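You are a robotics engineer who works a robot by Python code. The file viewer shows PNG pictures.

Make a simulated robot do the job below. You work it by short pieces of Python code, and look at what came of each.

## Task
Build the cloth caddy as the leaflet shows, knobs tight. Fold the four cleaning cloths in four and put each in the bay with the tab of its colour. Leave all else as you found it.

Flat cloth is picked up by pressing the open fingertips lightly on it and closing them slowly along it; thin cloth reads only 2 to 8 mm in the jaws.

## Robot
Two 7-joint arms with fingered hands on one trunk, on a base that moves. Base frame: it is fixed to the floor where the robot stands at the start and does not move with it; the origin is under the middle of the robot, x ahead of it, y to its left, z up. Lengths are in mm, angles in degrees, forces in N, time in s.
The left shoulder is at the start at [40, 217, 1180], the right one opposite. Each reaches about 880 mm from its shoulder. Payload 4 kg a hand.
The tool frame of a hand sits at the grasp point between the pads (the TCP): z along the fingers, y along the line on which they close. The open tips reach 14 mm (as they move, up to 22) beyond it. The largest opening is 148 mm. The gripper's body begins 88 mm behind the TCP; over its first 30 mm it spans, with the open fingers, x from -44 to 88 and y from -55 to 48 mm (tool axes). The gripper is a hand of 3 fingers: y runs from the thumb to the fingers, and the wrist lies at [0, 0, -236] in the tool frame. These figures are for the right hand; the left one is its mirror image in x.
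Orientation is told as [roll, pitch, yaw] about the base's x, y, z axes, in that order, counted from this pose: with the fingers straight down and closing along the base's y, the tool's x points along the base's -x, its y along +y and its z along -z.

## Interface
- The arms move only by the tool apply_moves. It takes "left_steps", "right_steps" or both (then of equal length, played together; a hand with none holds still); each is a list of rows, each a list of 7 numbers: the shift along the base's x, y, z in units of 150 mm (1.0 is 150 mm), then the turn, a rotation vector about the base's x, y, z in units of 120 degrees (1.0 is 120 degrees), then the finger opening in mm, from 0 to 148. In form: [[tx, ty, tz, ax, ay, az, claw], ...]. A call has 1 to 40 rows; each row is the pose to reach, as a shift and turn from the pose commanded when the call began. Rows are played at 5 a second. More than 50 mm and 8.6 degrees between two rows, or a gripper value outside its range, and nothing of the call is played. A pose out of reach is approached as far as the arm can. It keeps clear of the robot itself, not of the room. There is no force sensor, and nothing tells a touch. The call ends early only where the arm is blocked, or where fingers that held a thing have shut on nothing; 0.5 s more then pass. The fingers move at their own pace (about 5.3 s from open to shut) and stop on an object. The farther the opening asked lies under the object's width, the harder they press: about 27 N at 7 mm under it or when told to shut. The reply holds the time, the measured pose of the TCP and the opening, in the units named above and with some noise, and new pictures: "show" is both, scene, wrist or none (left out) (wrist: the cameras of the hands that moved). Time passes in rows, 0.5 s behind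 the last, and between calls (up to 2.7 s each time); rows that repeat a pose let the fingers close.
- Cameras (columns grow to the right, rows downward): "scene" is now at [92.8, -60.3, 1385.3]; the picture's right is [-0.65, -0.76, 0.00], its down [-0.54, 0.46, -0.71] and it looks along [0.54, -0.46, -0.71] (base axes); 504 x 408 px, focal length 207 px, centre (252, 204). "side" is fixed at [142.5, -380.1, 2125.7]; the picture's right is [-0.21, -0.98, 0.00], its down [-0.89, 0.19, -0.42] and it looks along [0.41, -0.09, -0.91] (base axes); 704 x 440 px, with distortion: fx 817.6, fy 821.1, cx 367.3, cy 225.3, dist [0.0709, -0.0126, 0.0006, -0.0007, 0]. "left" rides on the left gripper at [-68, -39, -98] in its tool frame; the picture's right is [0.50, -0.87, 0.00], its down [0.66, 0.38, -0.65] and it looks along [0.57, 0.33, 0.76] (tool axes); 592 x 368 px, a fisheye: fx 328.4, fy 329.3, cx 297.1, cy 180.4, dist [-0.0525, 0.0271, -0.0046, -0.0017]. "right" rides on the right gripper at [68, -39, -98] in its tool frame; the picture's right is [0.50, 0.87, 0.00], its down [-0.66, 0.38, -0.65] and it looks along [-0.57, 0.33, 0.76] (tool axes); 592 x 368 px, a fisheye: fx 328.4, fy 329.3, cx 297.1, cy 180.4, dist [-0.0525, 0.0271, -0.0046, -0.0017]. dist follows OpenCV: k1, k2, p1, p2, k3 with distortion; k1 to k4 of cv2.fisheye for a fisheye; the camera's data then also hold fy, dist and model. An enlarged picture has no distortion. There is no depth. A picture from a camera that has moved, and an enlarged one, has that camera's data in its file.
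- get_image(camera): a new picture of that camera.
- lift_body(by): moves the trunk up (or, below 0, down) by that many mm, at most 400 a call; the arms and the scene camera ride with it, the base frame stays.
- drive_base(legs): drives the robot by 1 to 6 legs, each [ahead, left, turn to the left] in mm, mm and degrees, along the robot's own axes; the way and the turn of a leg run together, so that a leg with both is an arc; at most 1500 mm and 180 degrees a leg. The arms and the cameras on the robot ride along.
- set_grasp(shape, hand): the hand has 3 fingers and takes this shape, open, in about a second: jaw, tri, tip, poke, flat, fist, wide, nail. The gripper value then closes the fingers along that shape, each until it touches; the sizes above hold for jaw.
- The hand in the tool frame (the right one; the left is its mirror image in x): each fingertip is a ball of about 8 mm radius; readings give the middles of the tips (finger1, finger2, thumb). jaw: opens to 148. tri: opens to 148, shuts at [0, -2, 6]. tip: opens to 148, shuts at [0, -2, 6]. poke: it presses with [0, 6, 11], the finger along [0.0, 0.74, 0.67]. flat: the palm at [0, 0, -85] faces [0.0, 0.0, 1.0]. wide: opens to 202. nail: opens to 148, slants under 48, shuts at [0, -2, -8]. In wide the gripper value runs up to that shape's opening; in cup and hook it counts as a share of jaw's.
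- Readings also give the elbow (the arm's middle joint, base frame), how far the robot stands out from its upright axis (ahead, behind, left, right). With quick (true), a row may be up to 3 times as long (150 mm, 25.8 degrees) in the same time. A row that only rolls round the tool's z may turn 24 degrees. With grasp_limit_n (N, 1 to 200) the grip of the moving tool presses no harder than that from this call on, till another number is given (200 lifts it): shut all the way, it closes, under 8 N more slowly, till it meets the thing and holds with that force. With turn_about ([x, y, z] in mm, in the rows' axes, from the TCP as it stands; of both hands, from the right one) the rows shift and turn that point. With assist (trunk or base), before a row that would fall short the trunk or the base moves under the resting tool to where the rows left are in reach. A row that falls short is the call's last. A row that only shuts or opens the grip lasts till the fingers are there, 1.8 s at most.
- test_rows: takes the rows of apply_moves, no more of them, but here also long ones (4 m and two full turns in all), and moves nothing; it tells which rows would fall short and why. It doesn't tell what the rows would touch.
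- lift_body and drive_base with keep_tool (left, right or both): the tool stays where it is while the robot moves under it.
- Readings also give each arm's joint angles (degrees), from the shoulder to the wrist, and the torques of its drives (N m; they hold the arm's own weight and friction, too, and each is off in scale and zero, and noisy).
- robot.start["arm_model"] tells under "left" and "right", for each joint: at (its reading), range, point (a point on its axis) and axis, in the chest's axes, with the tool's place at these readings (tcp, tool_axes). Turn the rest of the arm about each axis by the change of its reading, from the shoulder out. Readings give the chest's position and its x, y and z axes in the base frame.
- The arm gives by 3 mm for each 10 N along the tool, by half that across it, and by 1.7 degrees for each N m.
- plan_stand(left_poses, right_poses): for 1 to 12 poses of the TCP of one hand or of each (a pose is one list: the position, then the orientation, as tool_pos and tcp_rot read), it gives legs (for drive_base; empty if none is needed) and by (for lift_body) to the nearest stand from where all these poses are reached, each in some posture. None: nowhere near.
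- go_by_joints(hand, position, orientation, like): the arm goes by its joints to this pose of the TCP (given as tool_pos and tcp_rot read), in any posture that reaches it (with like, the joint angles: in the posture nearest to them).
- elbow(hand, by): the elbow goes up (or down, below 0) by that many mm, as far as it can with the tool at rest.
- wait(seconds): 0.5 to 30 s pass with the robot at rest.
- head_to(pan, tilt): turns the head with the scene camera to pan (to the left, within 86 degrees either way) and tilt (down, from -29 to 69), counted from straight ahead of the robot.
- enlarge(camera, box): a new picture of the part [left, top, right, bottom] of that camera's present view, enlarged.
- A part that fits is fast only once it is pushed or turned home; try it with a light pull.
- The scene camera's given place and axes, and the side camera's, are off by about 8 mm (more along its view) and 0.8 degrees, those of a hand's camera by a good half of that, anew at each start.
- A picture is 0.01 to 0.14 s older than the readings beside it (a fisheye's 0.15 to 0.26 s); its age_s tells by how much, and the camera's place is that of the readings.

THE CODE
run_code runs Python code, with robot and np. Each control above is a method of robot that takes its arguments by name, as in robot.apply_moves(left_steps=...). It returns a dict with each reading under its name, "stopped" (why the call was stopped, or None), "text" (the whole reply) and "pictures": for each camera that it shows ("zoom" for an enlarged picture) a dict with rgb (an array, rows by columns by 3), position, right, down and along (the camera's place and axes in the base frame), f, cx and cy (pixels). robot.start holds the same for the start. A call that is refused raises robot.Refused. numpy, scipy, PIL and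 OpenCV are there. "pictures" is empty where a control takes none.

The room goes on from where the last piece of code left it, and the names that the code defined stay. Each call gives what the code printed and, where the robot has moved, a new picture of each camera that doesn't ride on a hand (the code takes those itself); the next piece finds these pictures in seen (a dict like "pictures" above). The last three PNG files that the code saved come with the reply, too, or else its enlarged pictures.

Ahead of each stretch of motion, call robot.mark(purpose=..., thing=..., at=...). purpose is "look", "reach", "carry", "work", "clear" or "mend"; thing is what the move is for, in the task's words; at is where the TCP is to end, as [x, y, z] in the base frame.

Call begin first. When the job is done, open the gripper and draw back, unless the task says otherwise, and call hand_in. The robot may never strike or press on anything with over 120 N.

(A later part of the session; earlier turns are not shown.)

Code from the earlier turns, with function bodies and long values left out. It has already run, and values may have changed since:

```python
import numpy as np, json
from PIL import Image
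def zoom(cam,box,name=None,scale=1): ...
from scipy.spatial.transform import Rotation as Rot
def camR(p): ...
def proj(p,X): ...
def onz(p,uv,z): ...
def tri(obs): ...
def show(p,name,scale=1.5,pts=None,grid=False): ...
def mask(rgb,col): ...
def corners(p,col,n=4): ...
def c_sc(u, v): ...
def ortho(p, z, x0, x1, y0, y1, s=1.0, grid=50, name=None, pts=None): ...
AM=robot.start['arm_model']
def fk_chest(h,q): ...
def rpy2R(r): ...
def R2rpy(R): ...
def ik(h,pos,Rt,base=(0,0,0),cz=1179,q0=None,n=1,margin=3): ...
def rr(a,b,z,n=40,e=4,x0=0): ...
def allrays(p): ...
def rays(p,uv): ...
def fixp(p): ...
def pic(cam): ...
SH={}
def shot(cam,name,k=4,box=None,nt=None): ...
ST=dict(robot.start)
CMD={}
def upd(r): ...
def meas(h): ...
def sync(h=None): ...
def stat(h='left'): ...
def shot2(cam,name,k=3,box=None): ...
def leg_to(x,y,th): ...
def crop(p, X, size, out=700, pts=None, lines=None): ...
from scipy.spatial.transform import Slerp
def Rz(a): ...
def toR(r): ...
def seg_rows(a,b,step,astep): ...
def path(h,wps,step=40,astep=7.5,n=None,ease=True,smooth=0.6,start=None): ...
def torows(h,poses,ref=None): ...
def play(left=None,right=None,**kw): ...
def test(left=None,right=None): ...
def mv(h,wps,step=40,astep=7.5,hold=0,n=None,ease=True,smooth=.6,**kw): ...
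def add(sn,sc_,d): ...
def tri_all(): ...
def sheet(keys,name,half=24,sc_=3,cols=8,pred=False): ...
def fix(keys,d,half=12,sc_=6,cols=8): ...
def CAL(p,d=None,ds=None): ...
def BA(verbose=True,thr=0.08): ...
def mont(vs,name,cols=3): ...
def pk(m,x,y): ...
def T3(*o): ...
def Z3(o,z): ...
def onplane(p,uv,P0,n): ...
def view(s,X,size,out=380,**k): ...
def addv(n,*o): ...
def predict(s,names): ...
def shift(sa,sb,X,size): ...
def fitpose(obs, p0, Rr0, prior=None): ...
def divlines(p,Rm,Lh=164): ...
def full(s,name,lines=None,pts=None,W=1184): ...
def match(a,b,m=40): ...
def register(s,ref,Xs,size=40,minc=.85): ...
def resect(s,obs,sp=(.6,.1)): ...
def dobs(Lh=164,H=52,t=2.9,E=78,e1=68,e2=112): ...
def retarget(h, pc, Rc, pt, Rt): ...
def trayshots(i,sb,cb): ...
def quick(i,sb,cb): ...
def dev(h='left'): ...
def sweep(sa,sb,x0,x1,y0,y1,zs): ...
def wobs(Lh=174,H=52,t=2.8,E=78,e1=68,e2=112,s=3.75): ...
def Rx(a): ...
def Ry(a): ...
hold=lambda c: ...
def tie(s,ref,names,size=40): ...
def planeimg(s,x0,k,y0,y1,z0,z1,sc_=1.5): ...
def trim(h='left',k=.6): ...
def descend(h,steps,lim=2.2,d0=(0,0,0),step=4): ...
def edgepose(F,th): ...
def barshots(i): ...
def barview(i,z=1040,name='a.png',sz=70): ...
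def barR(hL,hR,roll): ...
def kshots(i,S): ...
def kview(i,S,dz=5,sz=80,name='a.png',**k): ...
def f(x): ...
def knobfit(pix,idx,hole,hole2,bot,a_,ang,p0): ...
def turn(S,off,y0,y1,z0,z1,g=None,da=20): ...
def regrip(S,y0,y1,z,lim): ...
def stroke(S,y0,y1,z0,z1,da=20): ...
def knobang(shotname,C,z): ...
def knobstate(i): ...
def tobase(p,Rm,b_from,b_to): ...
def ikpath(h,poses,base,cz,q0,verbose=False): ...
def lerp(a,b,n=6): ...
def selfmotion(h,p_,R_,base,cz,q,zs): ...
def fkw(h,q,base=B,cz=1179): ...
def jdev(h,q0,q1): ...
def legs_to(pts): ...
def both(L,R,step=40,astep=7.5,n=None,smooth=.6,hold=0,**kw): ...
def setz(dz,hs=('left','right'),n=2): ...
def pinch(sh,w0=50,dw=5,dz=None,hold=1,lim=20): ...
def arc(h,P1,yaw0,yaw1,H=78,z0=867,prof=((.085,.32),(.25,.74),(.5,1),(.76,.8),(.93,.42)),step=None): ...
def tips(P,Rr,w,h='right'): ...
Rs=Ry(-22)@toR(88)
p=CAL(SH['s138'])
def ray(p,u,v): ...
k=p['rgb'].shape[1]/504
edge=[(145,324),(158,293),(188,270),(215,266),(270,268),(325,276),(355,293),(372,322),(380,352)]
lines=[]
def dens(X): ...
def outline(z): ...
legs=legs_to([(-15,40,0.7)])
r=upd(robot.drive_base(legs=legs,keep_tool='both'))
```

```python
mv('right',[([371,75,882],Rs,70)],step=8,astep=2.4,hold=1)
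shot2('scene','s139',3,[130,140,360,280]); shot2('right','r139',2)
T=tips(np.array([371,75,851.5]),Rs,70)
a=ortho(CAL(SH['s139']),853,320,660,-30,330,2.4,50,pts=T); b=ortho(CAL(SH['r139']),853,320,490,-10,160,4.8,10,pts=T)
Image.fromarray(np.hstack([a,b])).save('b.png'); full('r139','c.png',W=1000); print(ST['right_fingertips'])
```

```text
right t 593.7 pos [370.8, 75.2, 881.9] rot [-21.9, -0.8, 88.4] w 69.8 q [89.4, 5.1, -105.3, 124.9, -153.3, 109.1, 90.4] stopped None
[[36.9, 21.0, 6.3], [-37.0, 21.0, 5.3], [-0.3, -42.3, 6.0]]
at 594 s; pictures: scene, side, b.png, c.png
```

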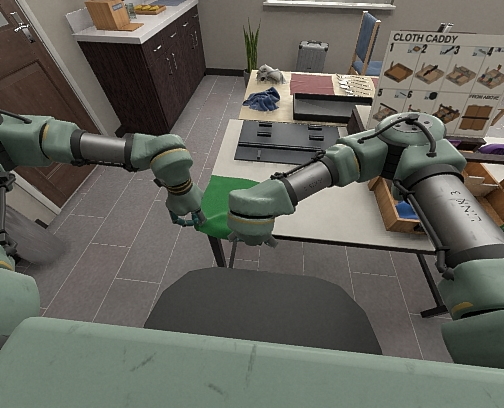

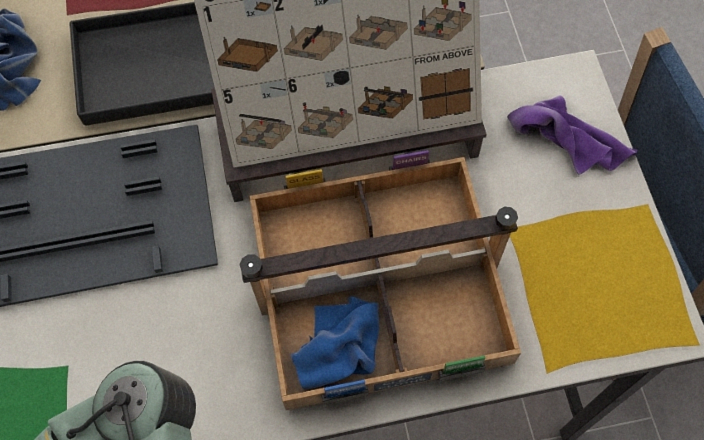

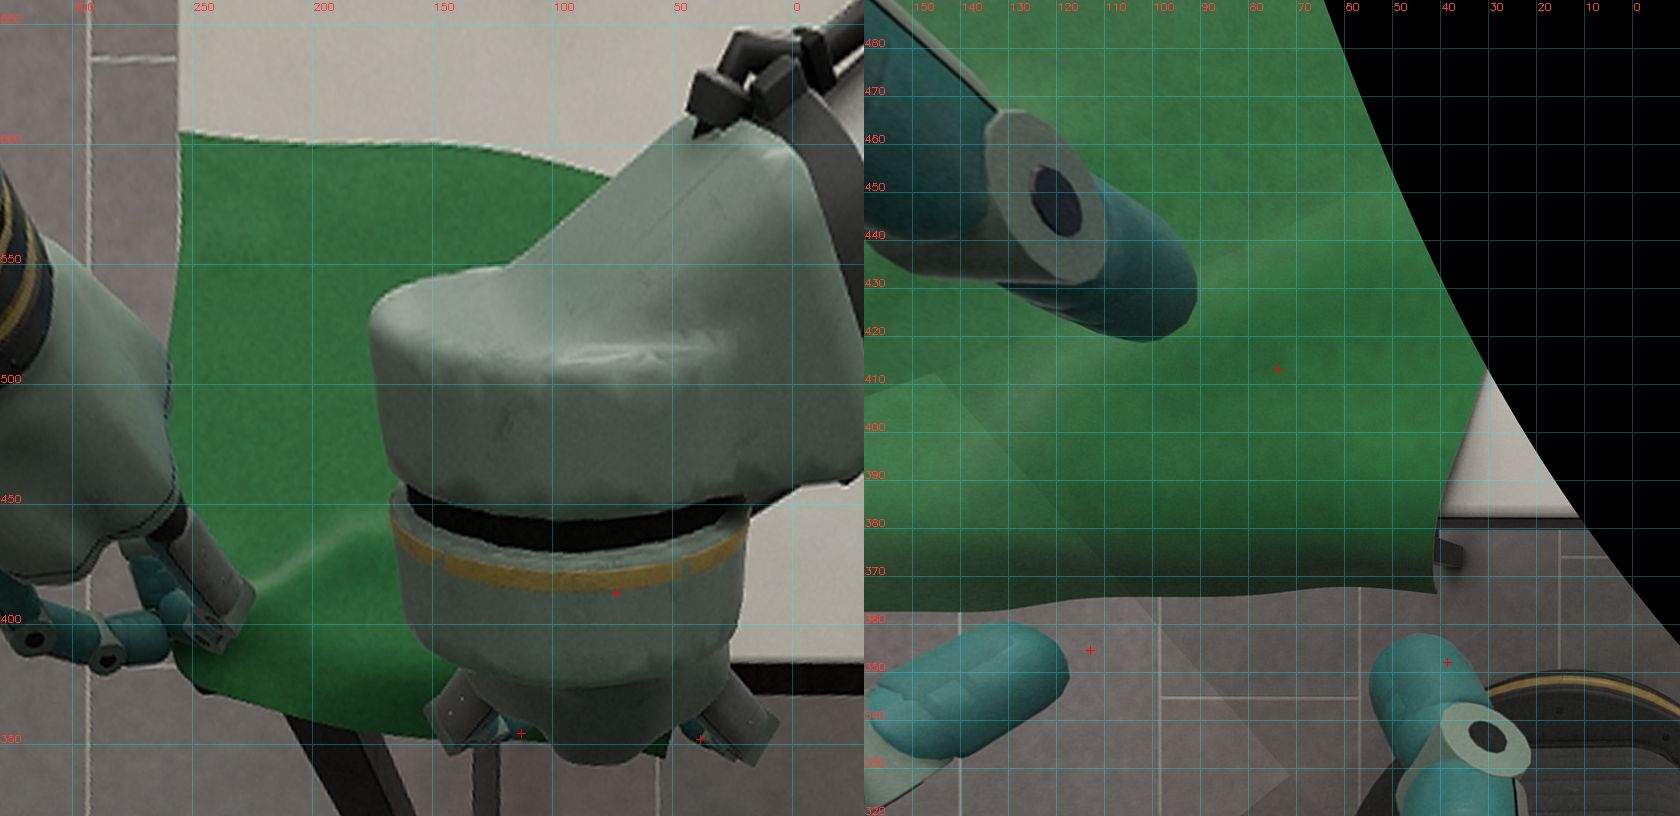

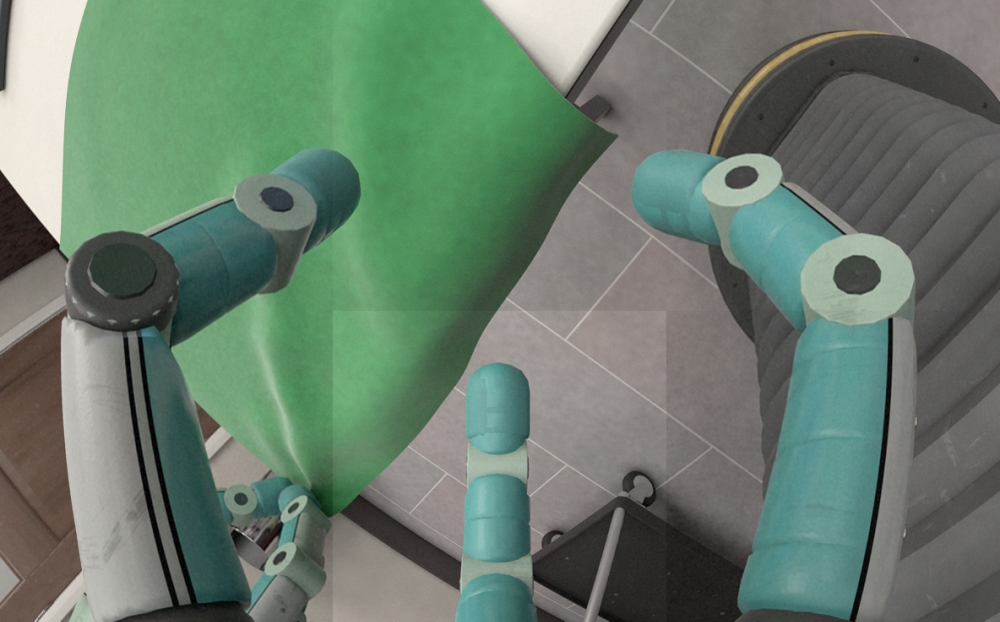

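```python
def by_thumb(T,Rr,w): return np.array(T,float)-Rr@np.array([0,-(8+w/2),6])
Rs=Ry(-28)@toR(88)
P0=by_thumb([412,72,861],Rs,70); P1=by_thumb([428,72,860.5],Rs,93); print(P0,P1,tips(P1,Rs,93).round())
ps=path('right',[(P0,Rs,70),(P1,Rs,93)],8); test(None,ps); print(AM['right']['range'])
mv('right',[(P0+[0,0,8],Rs,70),(P0,Rs,70,4)],step=8,astep=2.4); d=dev('right')
```

```text
[371.24  73.5  846.12] [377.09  73.9  840.23] [[354.  28. 821.]
 [357. 122. 823.]
 [428.  72. 860.]]
test: every row is in reach
right fingertips at the last pose, as now bent (base frame): [[360.0, 38.0, 825.0], [362.0, 112.0, 826.0], [418.0, 73.0, 855.0]]
[[-66.0, 170.0], [-23.0, 147.0], [-147.0, 147.0], [2.0, 144.0], [-164.0, 164.0], [-164.0, 164.0], [-172.0, 172.0]]
right t 595.6 pos [371.2, 73.6, 846.4] rot [-28.1, -1.2, 88.4] w 69.8 q [90.9, 0.3, -117.1, 125.8, -160.8, 104.7, 103.2] stopped None
dev [-0.   0.1  0.3] [ 0.3 -0.1  0.2] tq [17.83, -0.35, 6.73, 0.31, -0.61, -0.02, 0.16]
at 596 s; pictures: scene, side
```

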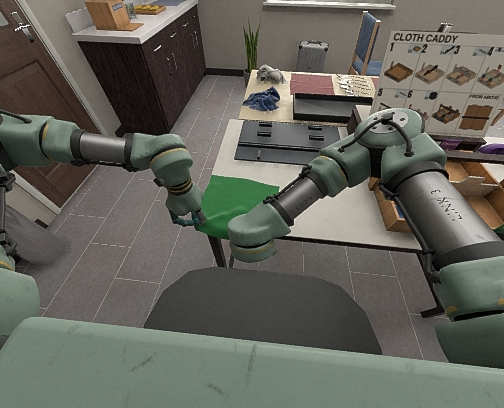

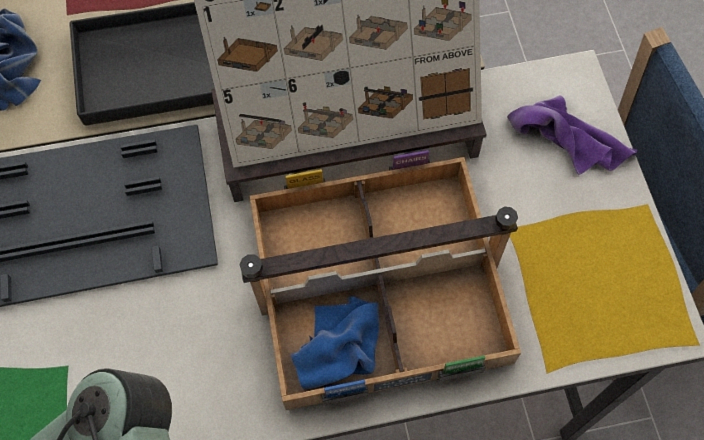

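```python
rows=[[by_thumb([412,72,859.3],Rs,70),Rs,70.]]+[[by_thumb([412+16*s,72,859.3],Rs,70+23*s),Rs,70+23*s] for s in np.linspace(0,1,7)[1:]]
play(right=rows+[rows[-1]]); stat('right'); dev('right'); print(ST['right_fingertips'])
shot2('scene','s140',3,[130,140,360,280]); shot2('right','r140',2); shot2('left','l140',2)
full('r140','c.png',W=1000); mont([view('l140',[375,80,845],160,600),view('s140',[375,100,845],260,600)],'a.png',2)
ortho(CAL(SH['r140']),848,320,490,-10,160,4.8,10,'b.png');
```

```text
right t 597.4 pos [377.1, 74.2, 839.0] rot [-28.1, -1.2, 88.4] w 91.8 q [90.0, 0.6, -117.6, 124.3, -161.2, 103.6, 102.5] stopped None
dev [ 0.   0.3 -0. ] [ 0.3 -0.1  0.2] tq [17.41, -0.98, 7.6, 0.49, -0.47, 0.0, 0.19]
[[46.8, 27.3, 6.2], [-47.2, 26.1, 6.1], [0.0, -54.3, 5.2]]
at 597 s; pictures: scene, side, c.png, a.png, b.png
```

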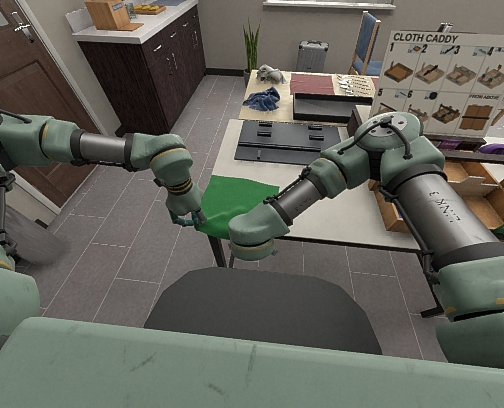

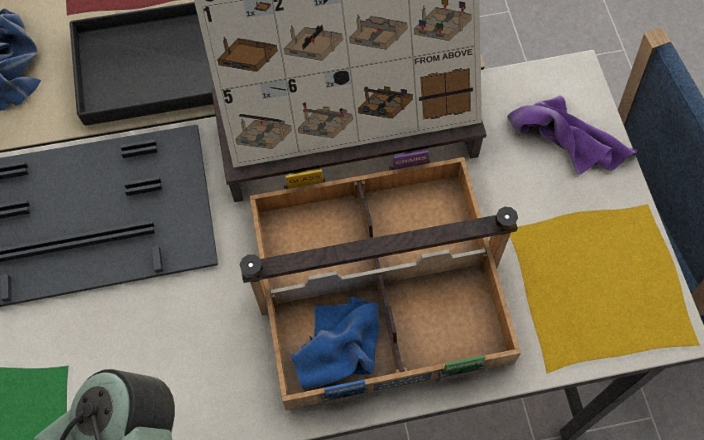

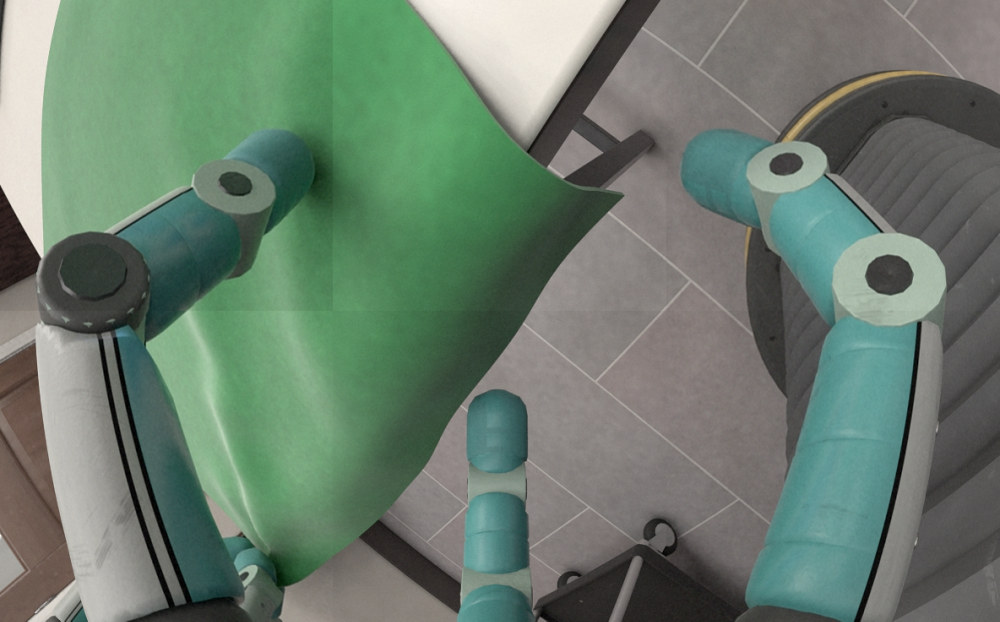

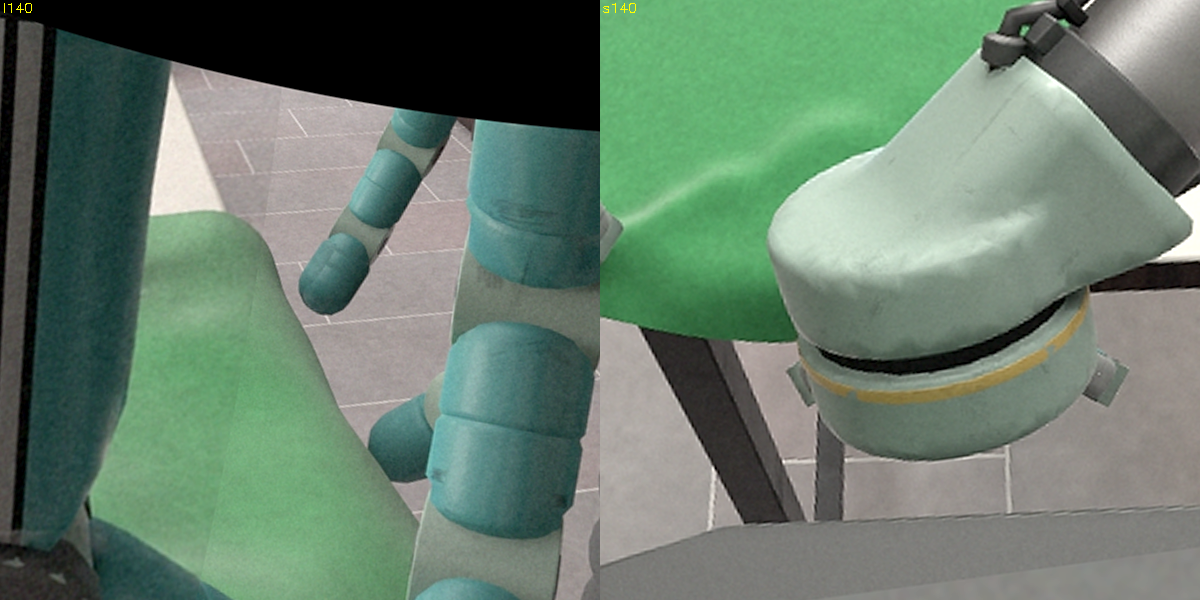

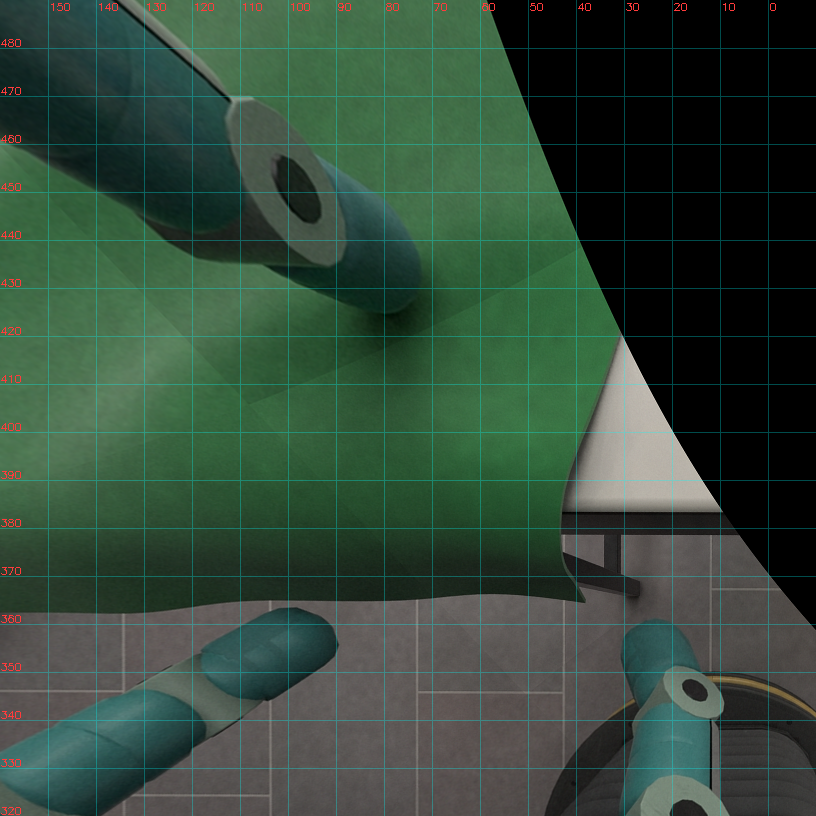

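```python
def ray(p,uv): return np.array(p['position'],float),rays(p,uv)[0]
full('r139','d.png',W=1000); full('r140','e.png',W=1000)
print(T3(('d',617,134),('e',623,194)), T3(('d',564,97),('e',528,152)))
pl=[np.array([[382.,0,852],[382,200,852]]),np.array([[382.,0,830],[382,200,830]])]
mont([view('l140',[372,60,835],110,700,lines=pl),view('r140',[372,55,835],110,700,lines=pl)],'a.png',2)
```

```text
(array([366.82,  52.41, 805.57]), [0.3, 0.3]) (array([382.27,  40.84, 852.57]), [0.3, 0.3])
at 597 s; pictures: d.png, e.png, a.png
```

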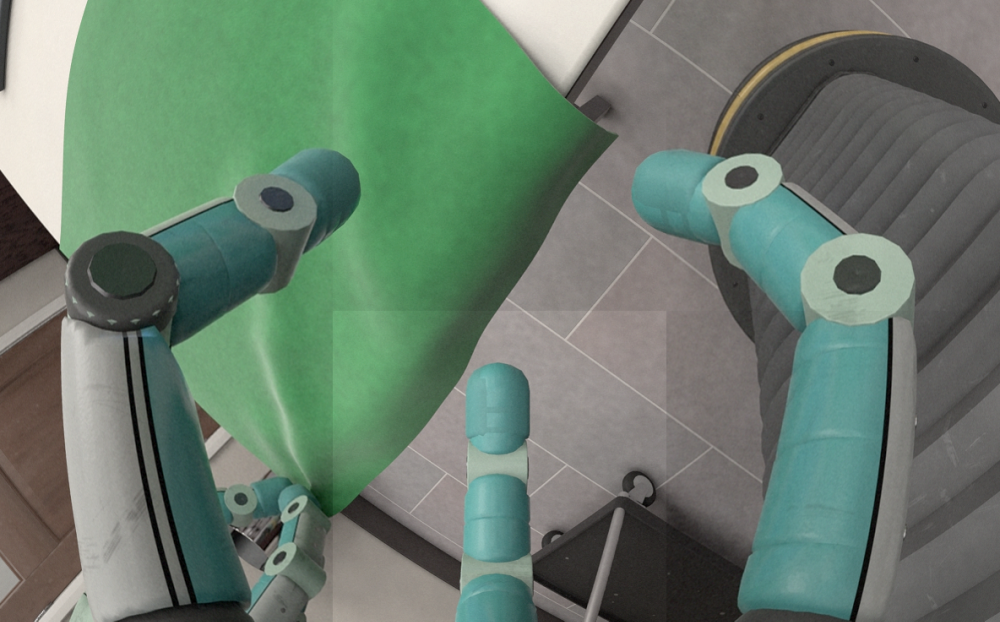

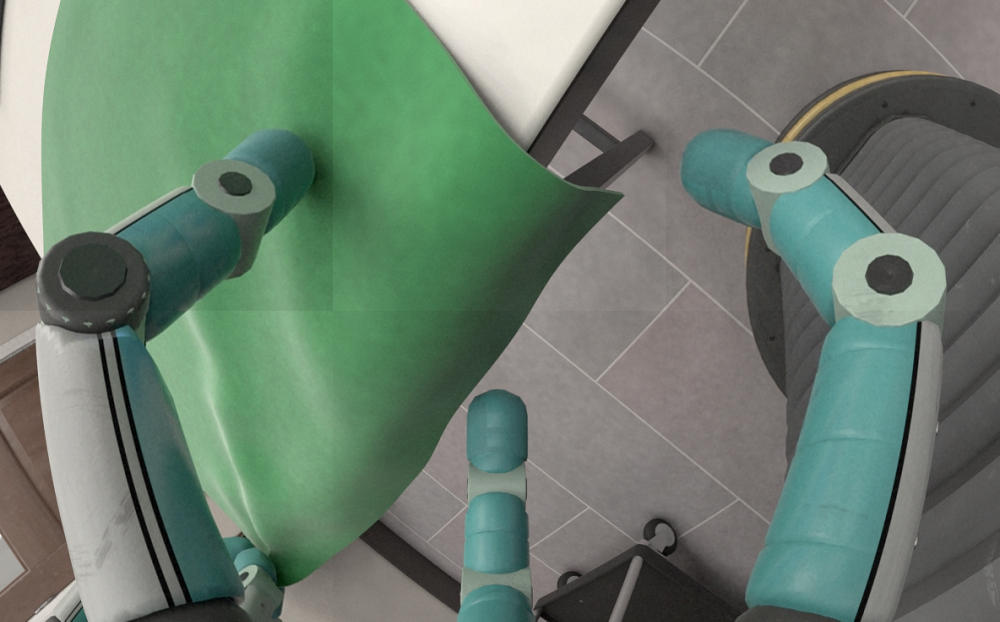

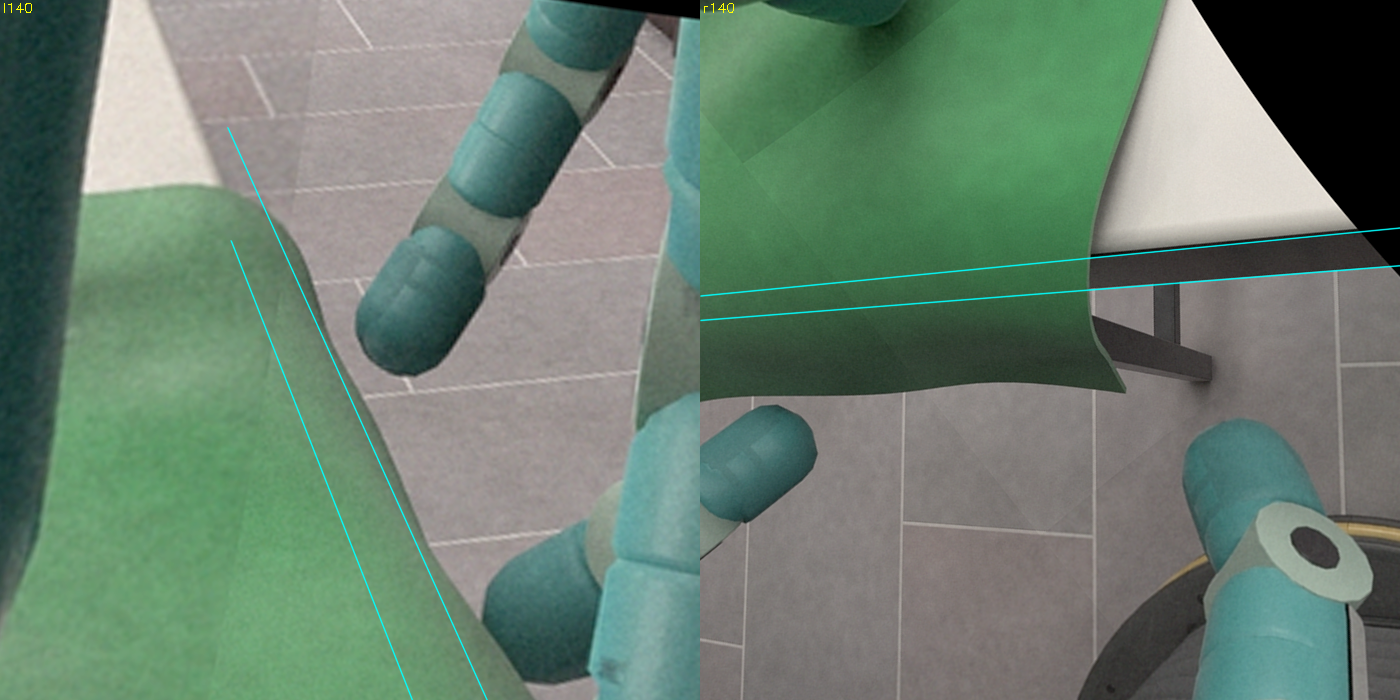

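```python
zt=856.3
rows=[[by_thumb([428,72,z_],Rs,93),Rs,93.] for z_ in (857.8,zt)]
play(right=rows); d=dev('right')
rows=[[by_thumb([428+29*s,70,zt],Rs,93+38*s),Rs,93+38*s] for s in np.linspace(0,1,10)[1:]]
play(right=rows); stat('right'); dev('right'); print(ST['right_fingertips'],tips(*CMD['right']).round())
shot2('scene','s141',3,[130,140,360,280]); shot2('right','r141',2); shot2('left','l141',2)
full('r141','c.png',W=1000); mont([view('l141',[372,60,835],140,700,lines=pl),view('r141',[372,55,835],140,700,lines=pl)],'a.png',2)
```

```text
dev [0.  0.4 0.7] [ 0.3 -0.2  0.2] tq [16.74, -0.31, 5.9, 0.63, -0.34, 0.15, 0.29]
right t 600.4 pos [388.6, 72.4, 827.6] rot [-28.3, -1.2, 88.4] w 130.2 q [88.8, 1.6, -118.5, 122.0, -162.1, 101.6, 101.4] stopped None
dev [-0.7 -0.2  0.5] [ 0.3 -0.3  0.2] tq [17.36, 0.56, 6.5, 0.39, -0.41, -0.02, 0.2]
[[64.4, 37.4, 6.5], [-64.3, 37.0, 5.9], [-0.5, -75.3, 6.1]] [[358.  10. 804.]
 [362. 137. 806.]
 [457.  70. 856.]]
at 600 s; pictures: scene, side, c.png, a.png
```

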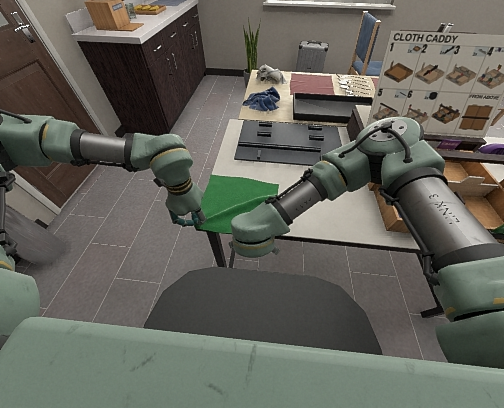

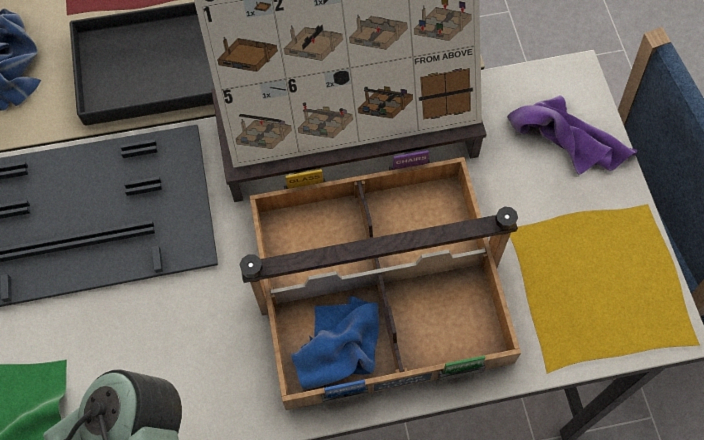

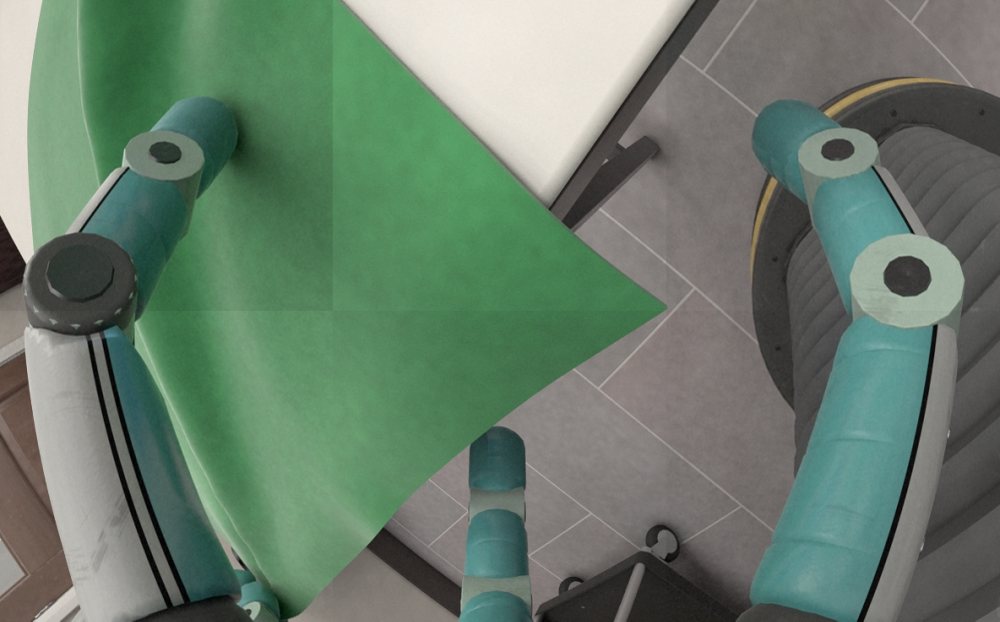

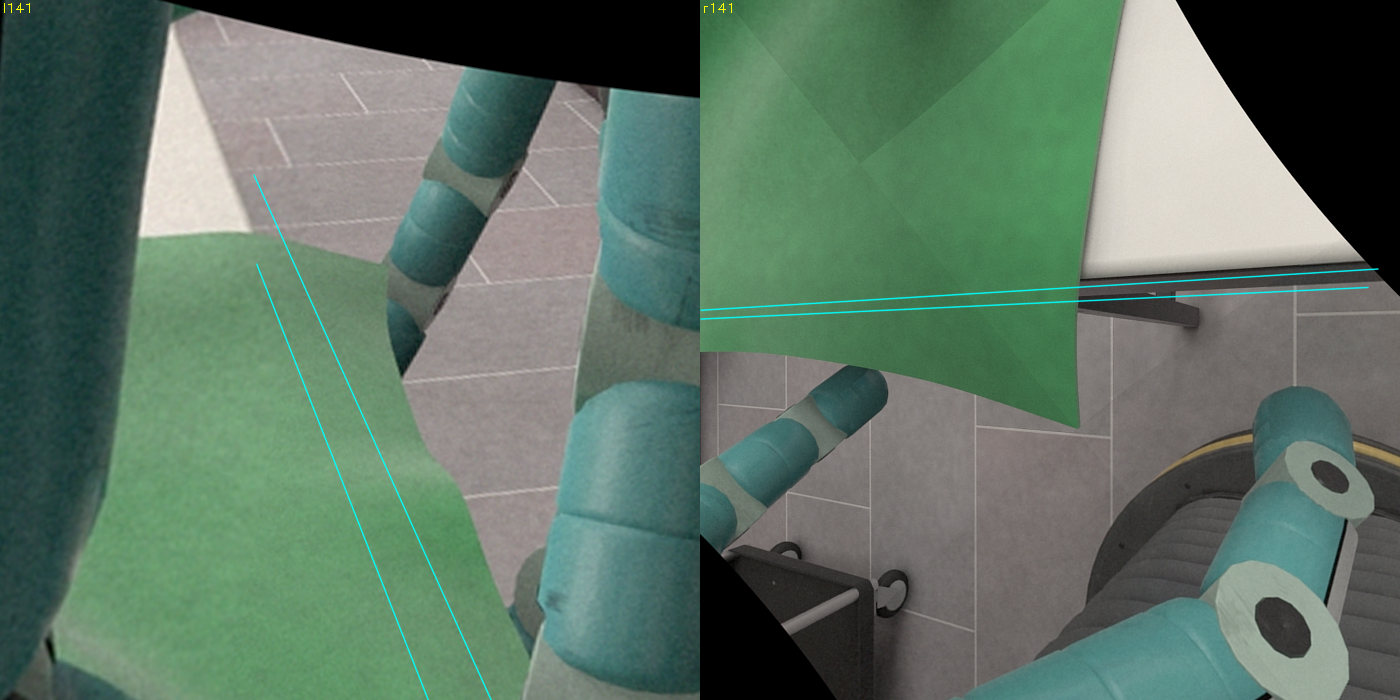

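```python
def by_fing(Fx,Tz,y,Rr,w,lean):
    r=8+w/2; T=[Fx+1.5*r*np.cos(np.radians(lean)),y,Tz]; return by_thumb(T,Rr,w)
rows=[]
for w in list(np.arange(126,3,-5.))+[0.]:
    lean=np.interp(w,[100,131],[24,28]); Rr=Ry(-lean)@toR(88)
    Fx=np.interp(w,[0,20,100,131],[377,372,372,360]); Tz=np.interp(w,[0,28,80,100,131],[868,862,860.5,856.5,856.3])
    rows.append([by_fing(Fx,Tz,np.interp(w,[0,131],[76,70]),Rr,w,lean),Rr,float(w)])
robot.mark(purpose='mend',thing='green cloth: pinch the near right corner at the table edge',at=[float(v) for v in rows[-1][0].round()])
play(right=rows+[rows[-1]],grasp_limit_n=20); stat('right'); dev('right'); print(ST['right_fingertips'])
shot2('scene','s142',3,[130,140,360,280]); shot2('right','r142',2); shot2('left','l142',2)
full('r142','c.png',W=1000); mont([view('l142',[382,70,865],140,700),view('s142',[480,140,855],360,700)],'a.png',2)
```

```text
right t 606.5 pos [378.4, 76.0, 870.5] rot [-24.3, -0.7, 88.3] w 0.0 q [92.9, 2.8, -111.7, 124.1, -152.4, 102.6, 97.6] stopped None
dev [ 0.2 -0.3  0.3] [-0.1 -0.3  0.1] tq [18.58, 0.08, 7.63, 0.28, -0.49, 0.03, 0.2]
[[6.2, 5.3, 7.6], [-7.0, 4.3, 8.6], [-0.2, -8.7, 8.3]]
at 607 s; pictures: scene, side, c.png, a.png
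```

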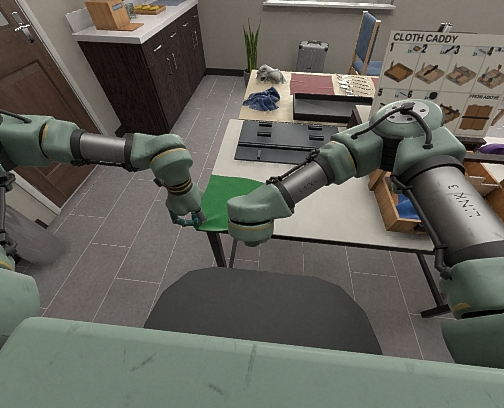

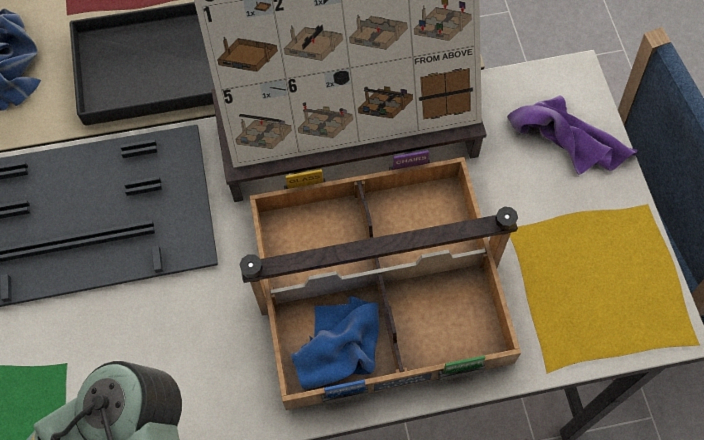

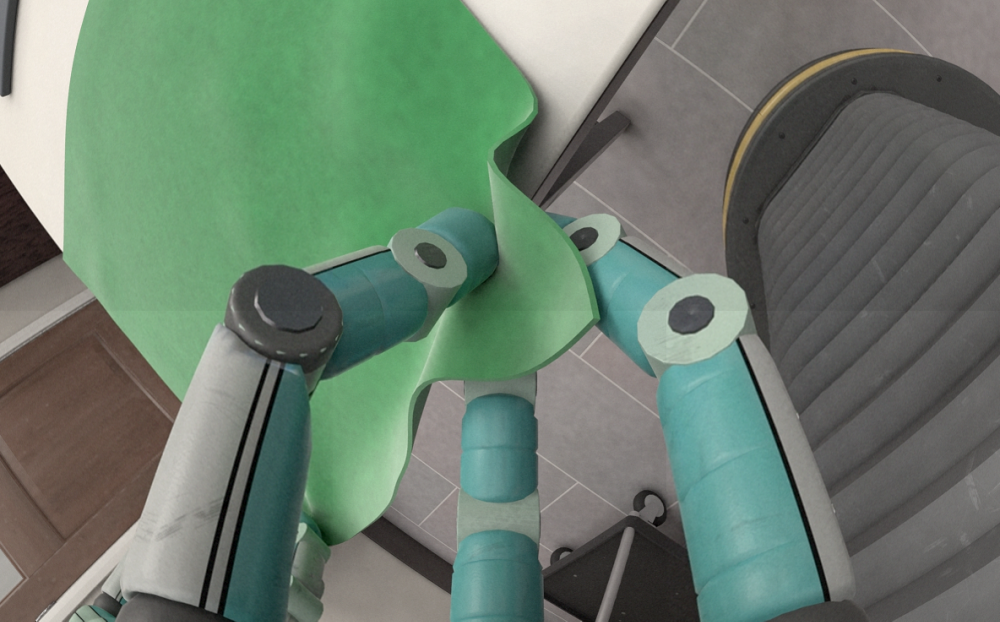

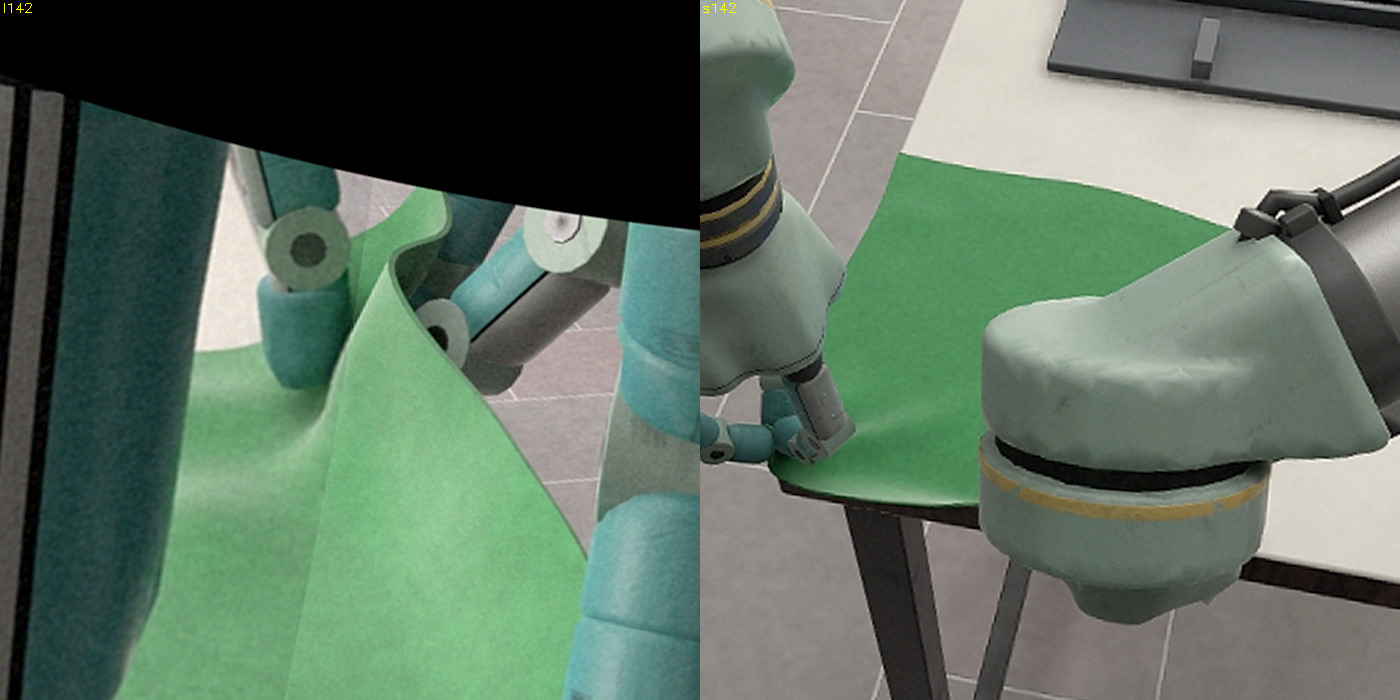

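```python
robot.mark(purpose='work',thing='green cloth: square it up and fold it in half',at=[540,80,880])
both([([366,264,874],toR(90),None)],[([376,87,873],Ry(-12)@toR(90),None)],step=7,astep=3)
shot2('scene','s143',3,[130,140,360,280]); shot2('side','d143',3)
a=ortho(CAL(SH['s143']),853,320,660,-30,330,2.4,50); b=ortho(CAL(SH['d143']),853,320,660,-30,330,2.4,50)
Image.fromarray(np.hstack([a,b])).save('b.png')
```

```text
left t 608.9 pos [366.4, 264.0, 874.2] rot [-0.1, 0.2, 90.3] w 14.8 q [95.7, 48.7, -111.5, 128.1, -123.9, 88.0, 53.5] stopped None
right t 608.9 pos [376.6, 86.9, 873.2] rot [-12.1, 0.1, 90.1] w 0.0 q [91.0, 5.5, -105.1, 116.0, -136.9, 97.2, 84.6] stopped None
at 609 s; pictures: scene, side, b.png
```

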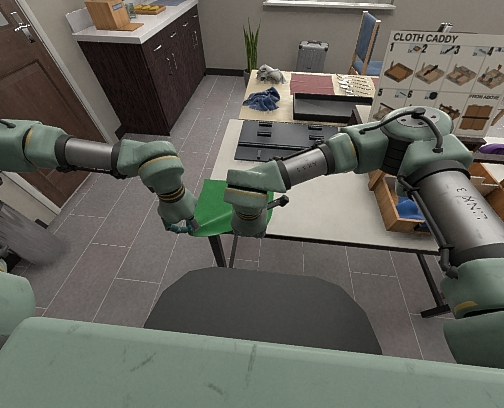

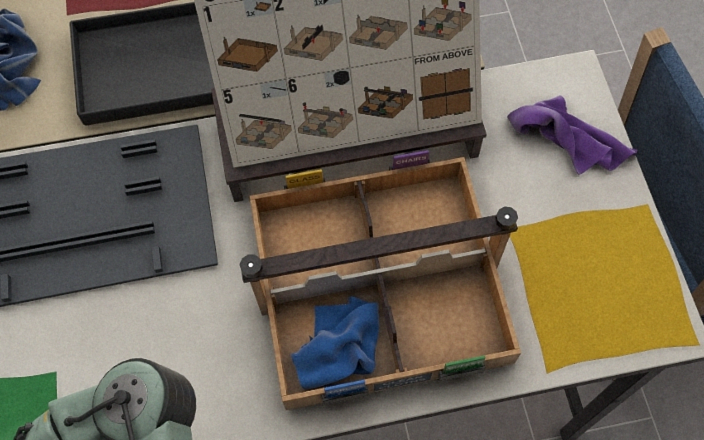

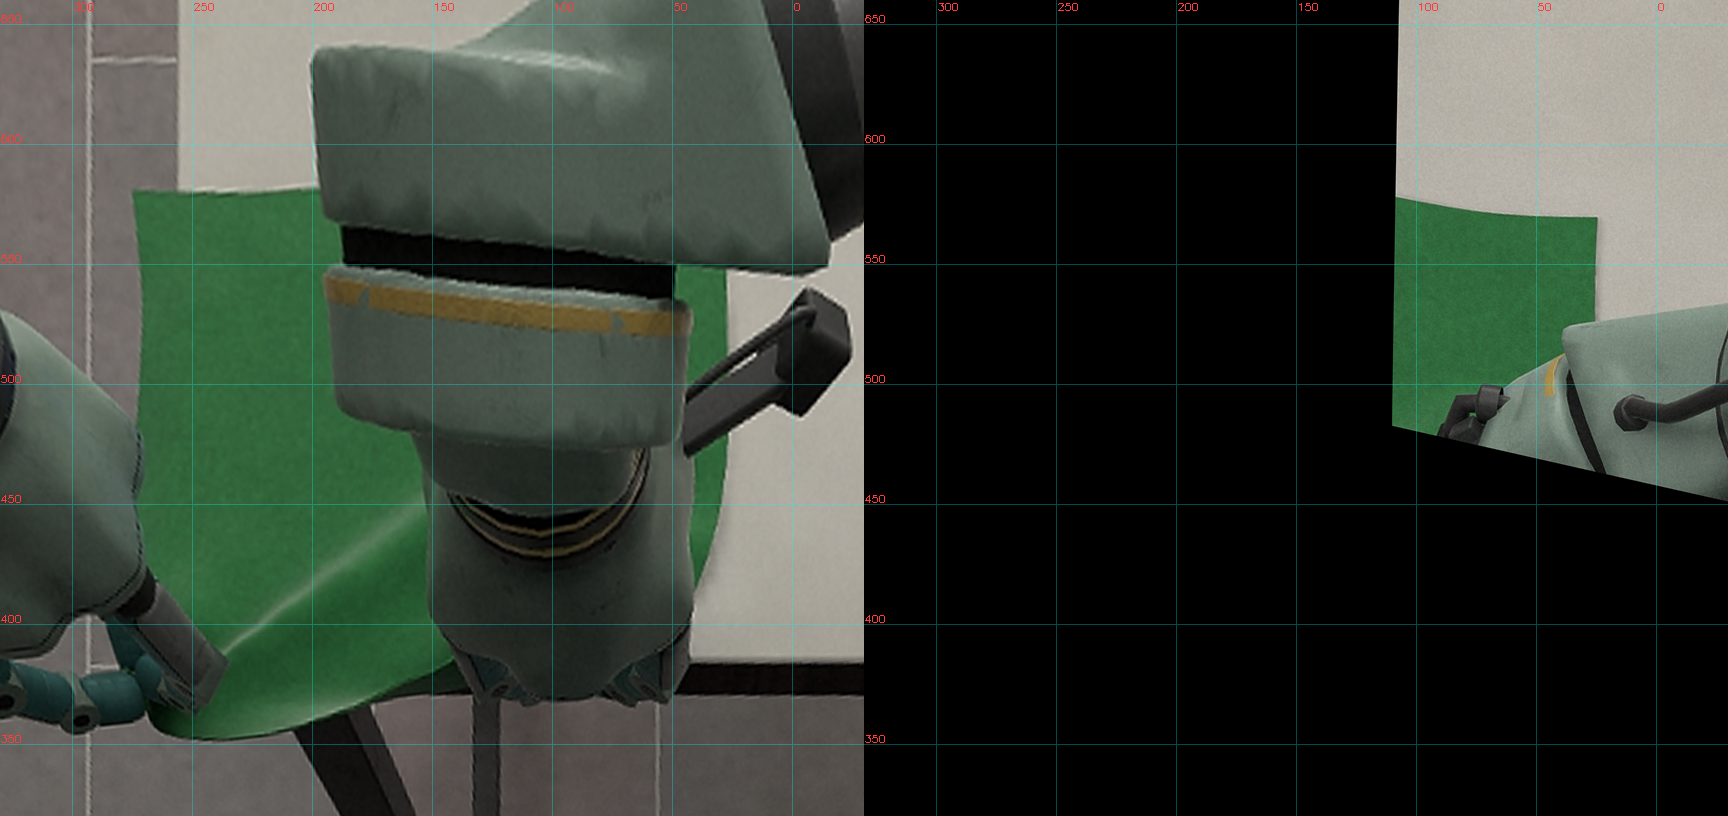

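```python
def arc2(h,P1,R1,H,z0=867,prof=((.085,.32),(.25,.74),(.5,1),(.76,.8),(.93,.42))):
    P0,R0=CMD[h][:2]; P1=np.array(P1,float); sl=Slerp([0,1],Rot.from_matrix([R0,R1])); w=[]
    for s,k in prof:
        p=P0+(P1-P0)*s; p[2]=z0+H*k; w.append((p,sl(s).as_matrix(),None))
    return w+[(P1,R1,None)]
L=arc2('left',[555,262,880],Ry(15)@toR(88),88); R=arc2('right',[524,62,879],Ry(15)@toR(88),66)
a=path('left',L,13); b=path('right',R,13,n=len(a)); test(a,b)
both(L,R,step=13)
shot2('scene','s144',3,[130,140,360,280]); shot2('right','r144',2); shot2('left','l144',2)
a=ortho(CAL(SH['l144']),854,420,620,150,330,4,25); b=ortho(CAL(SH['r144']),854,420,620,-10,170,4,25)
Image.fromarray(np.hstack([a,b])).save('b.png'); mont([view('s144',[510,150,860],340,900)],'a.png',1)
```

```text
test: every row is in reach
left fingertips at the last pose, as now bent (base frame): [[549.0, 267.0, 880.0], [555.0, 254.0, 879.0], [564.0, 262.0, 875.0]]
right fingertips at the last pose, as now bent (base frame): [[517.0, 56.0, 873.0], [518.0, 68.0, 874.0], [530.0, 62.0, 870.0]]
left t 613.7 pos [555.6, 259.6, 880.6] rot [14.9, 0.7, 88.1] w 13.2 q [93.6, 22.7, -113.5, 59.2, -99.5, 102.9, -2.8] stopped None
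right t 613.7 pos [524.6, 63.7, 879.5] rot [15.0, 0.4, 88.2] w 0.0 q [89.2, -0.1, -104.3, 53.4, -103.2, 105.1, 20.7] stopped None
at 614 s; pictures: scene, side, b.png, a.png
```

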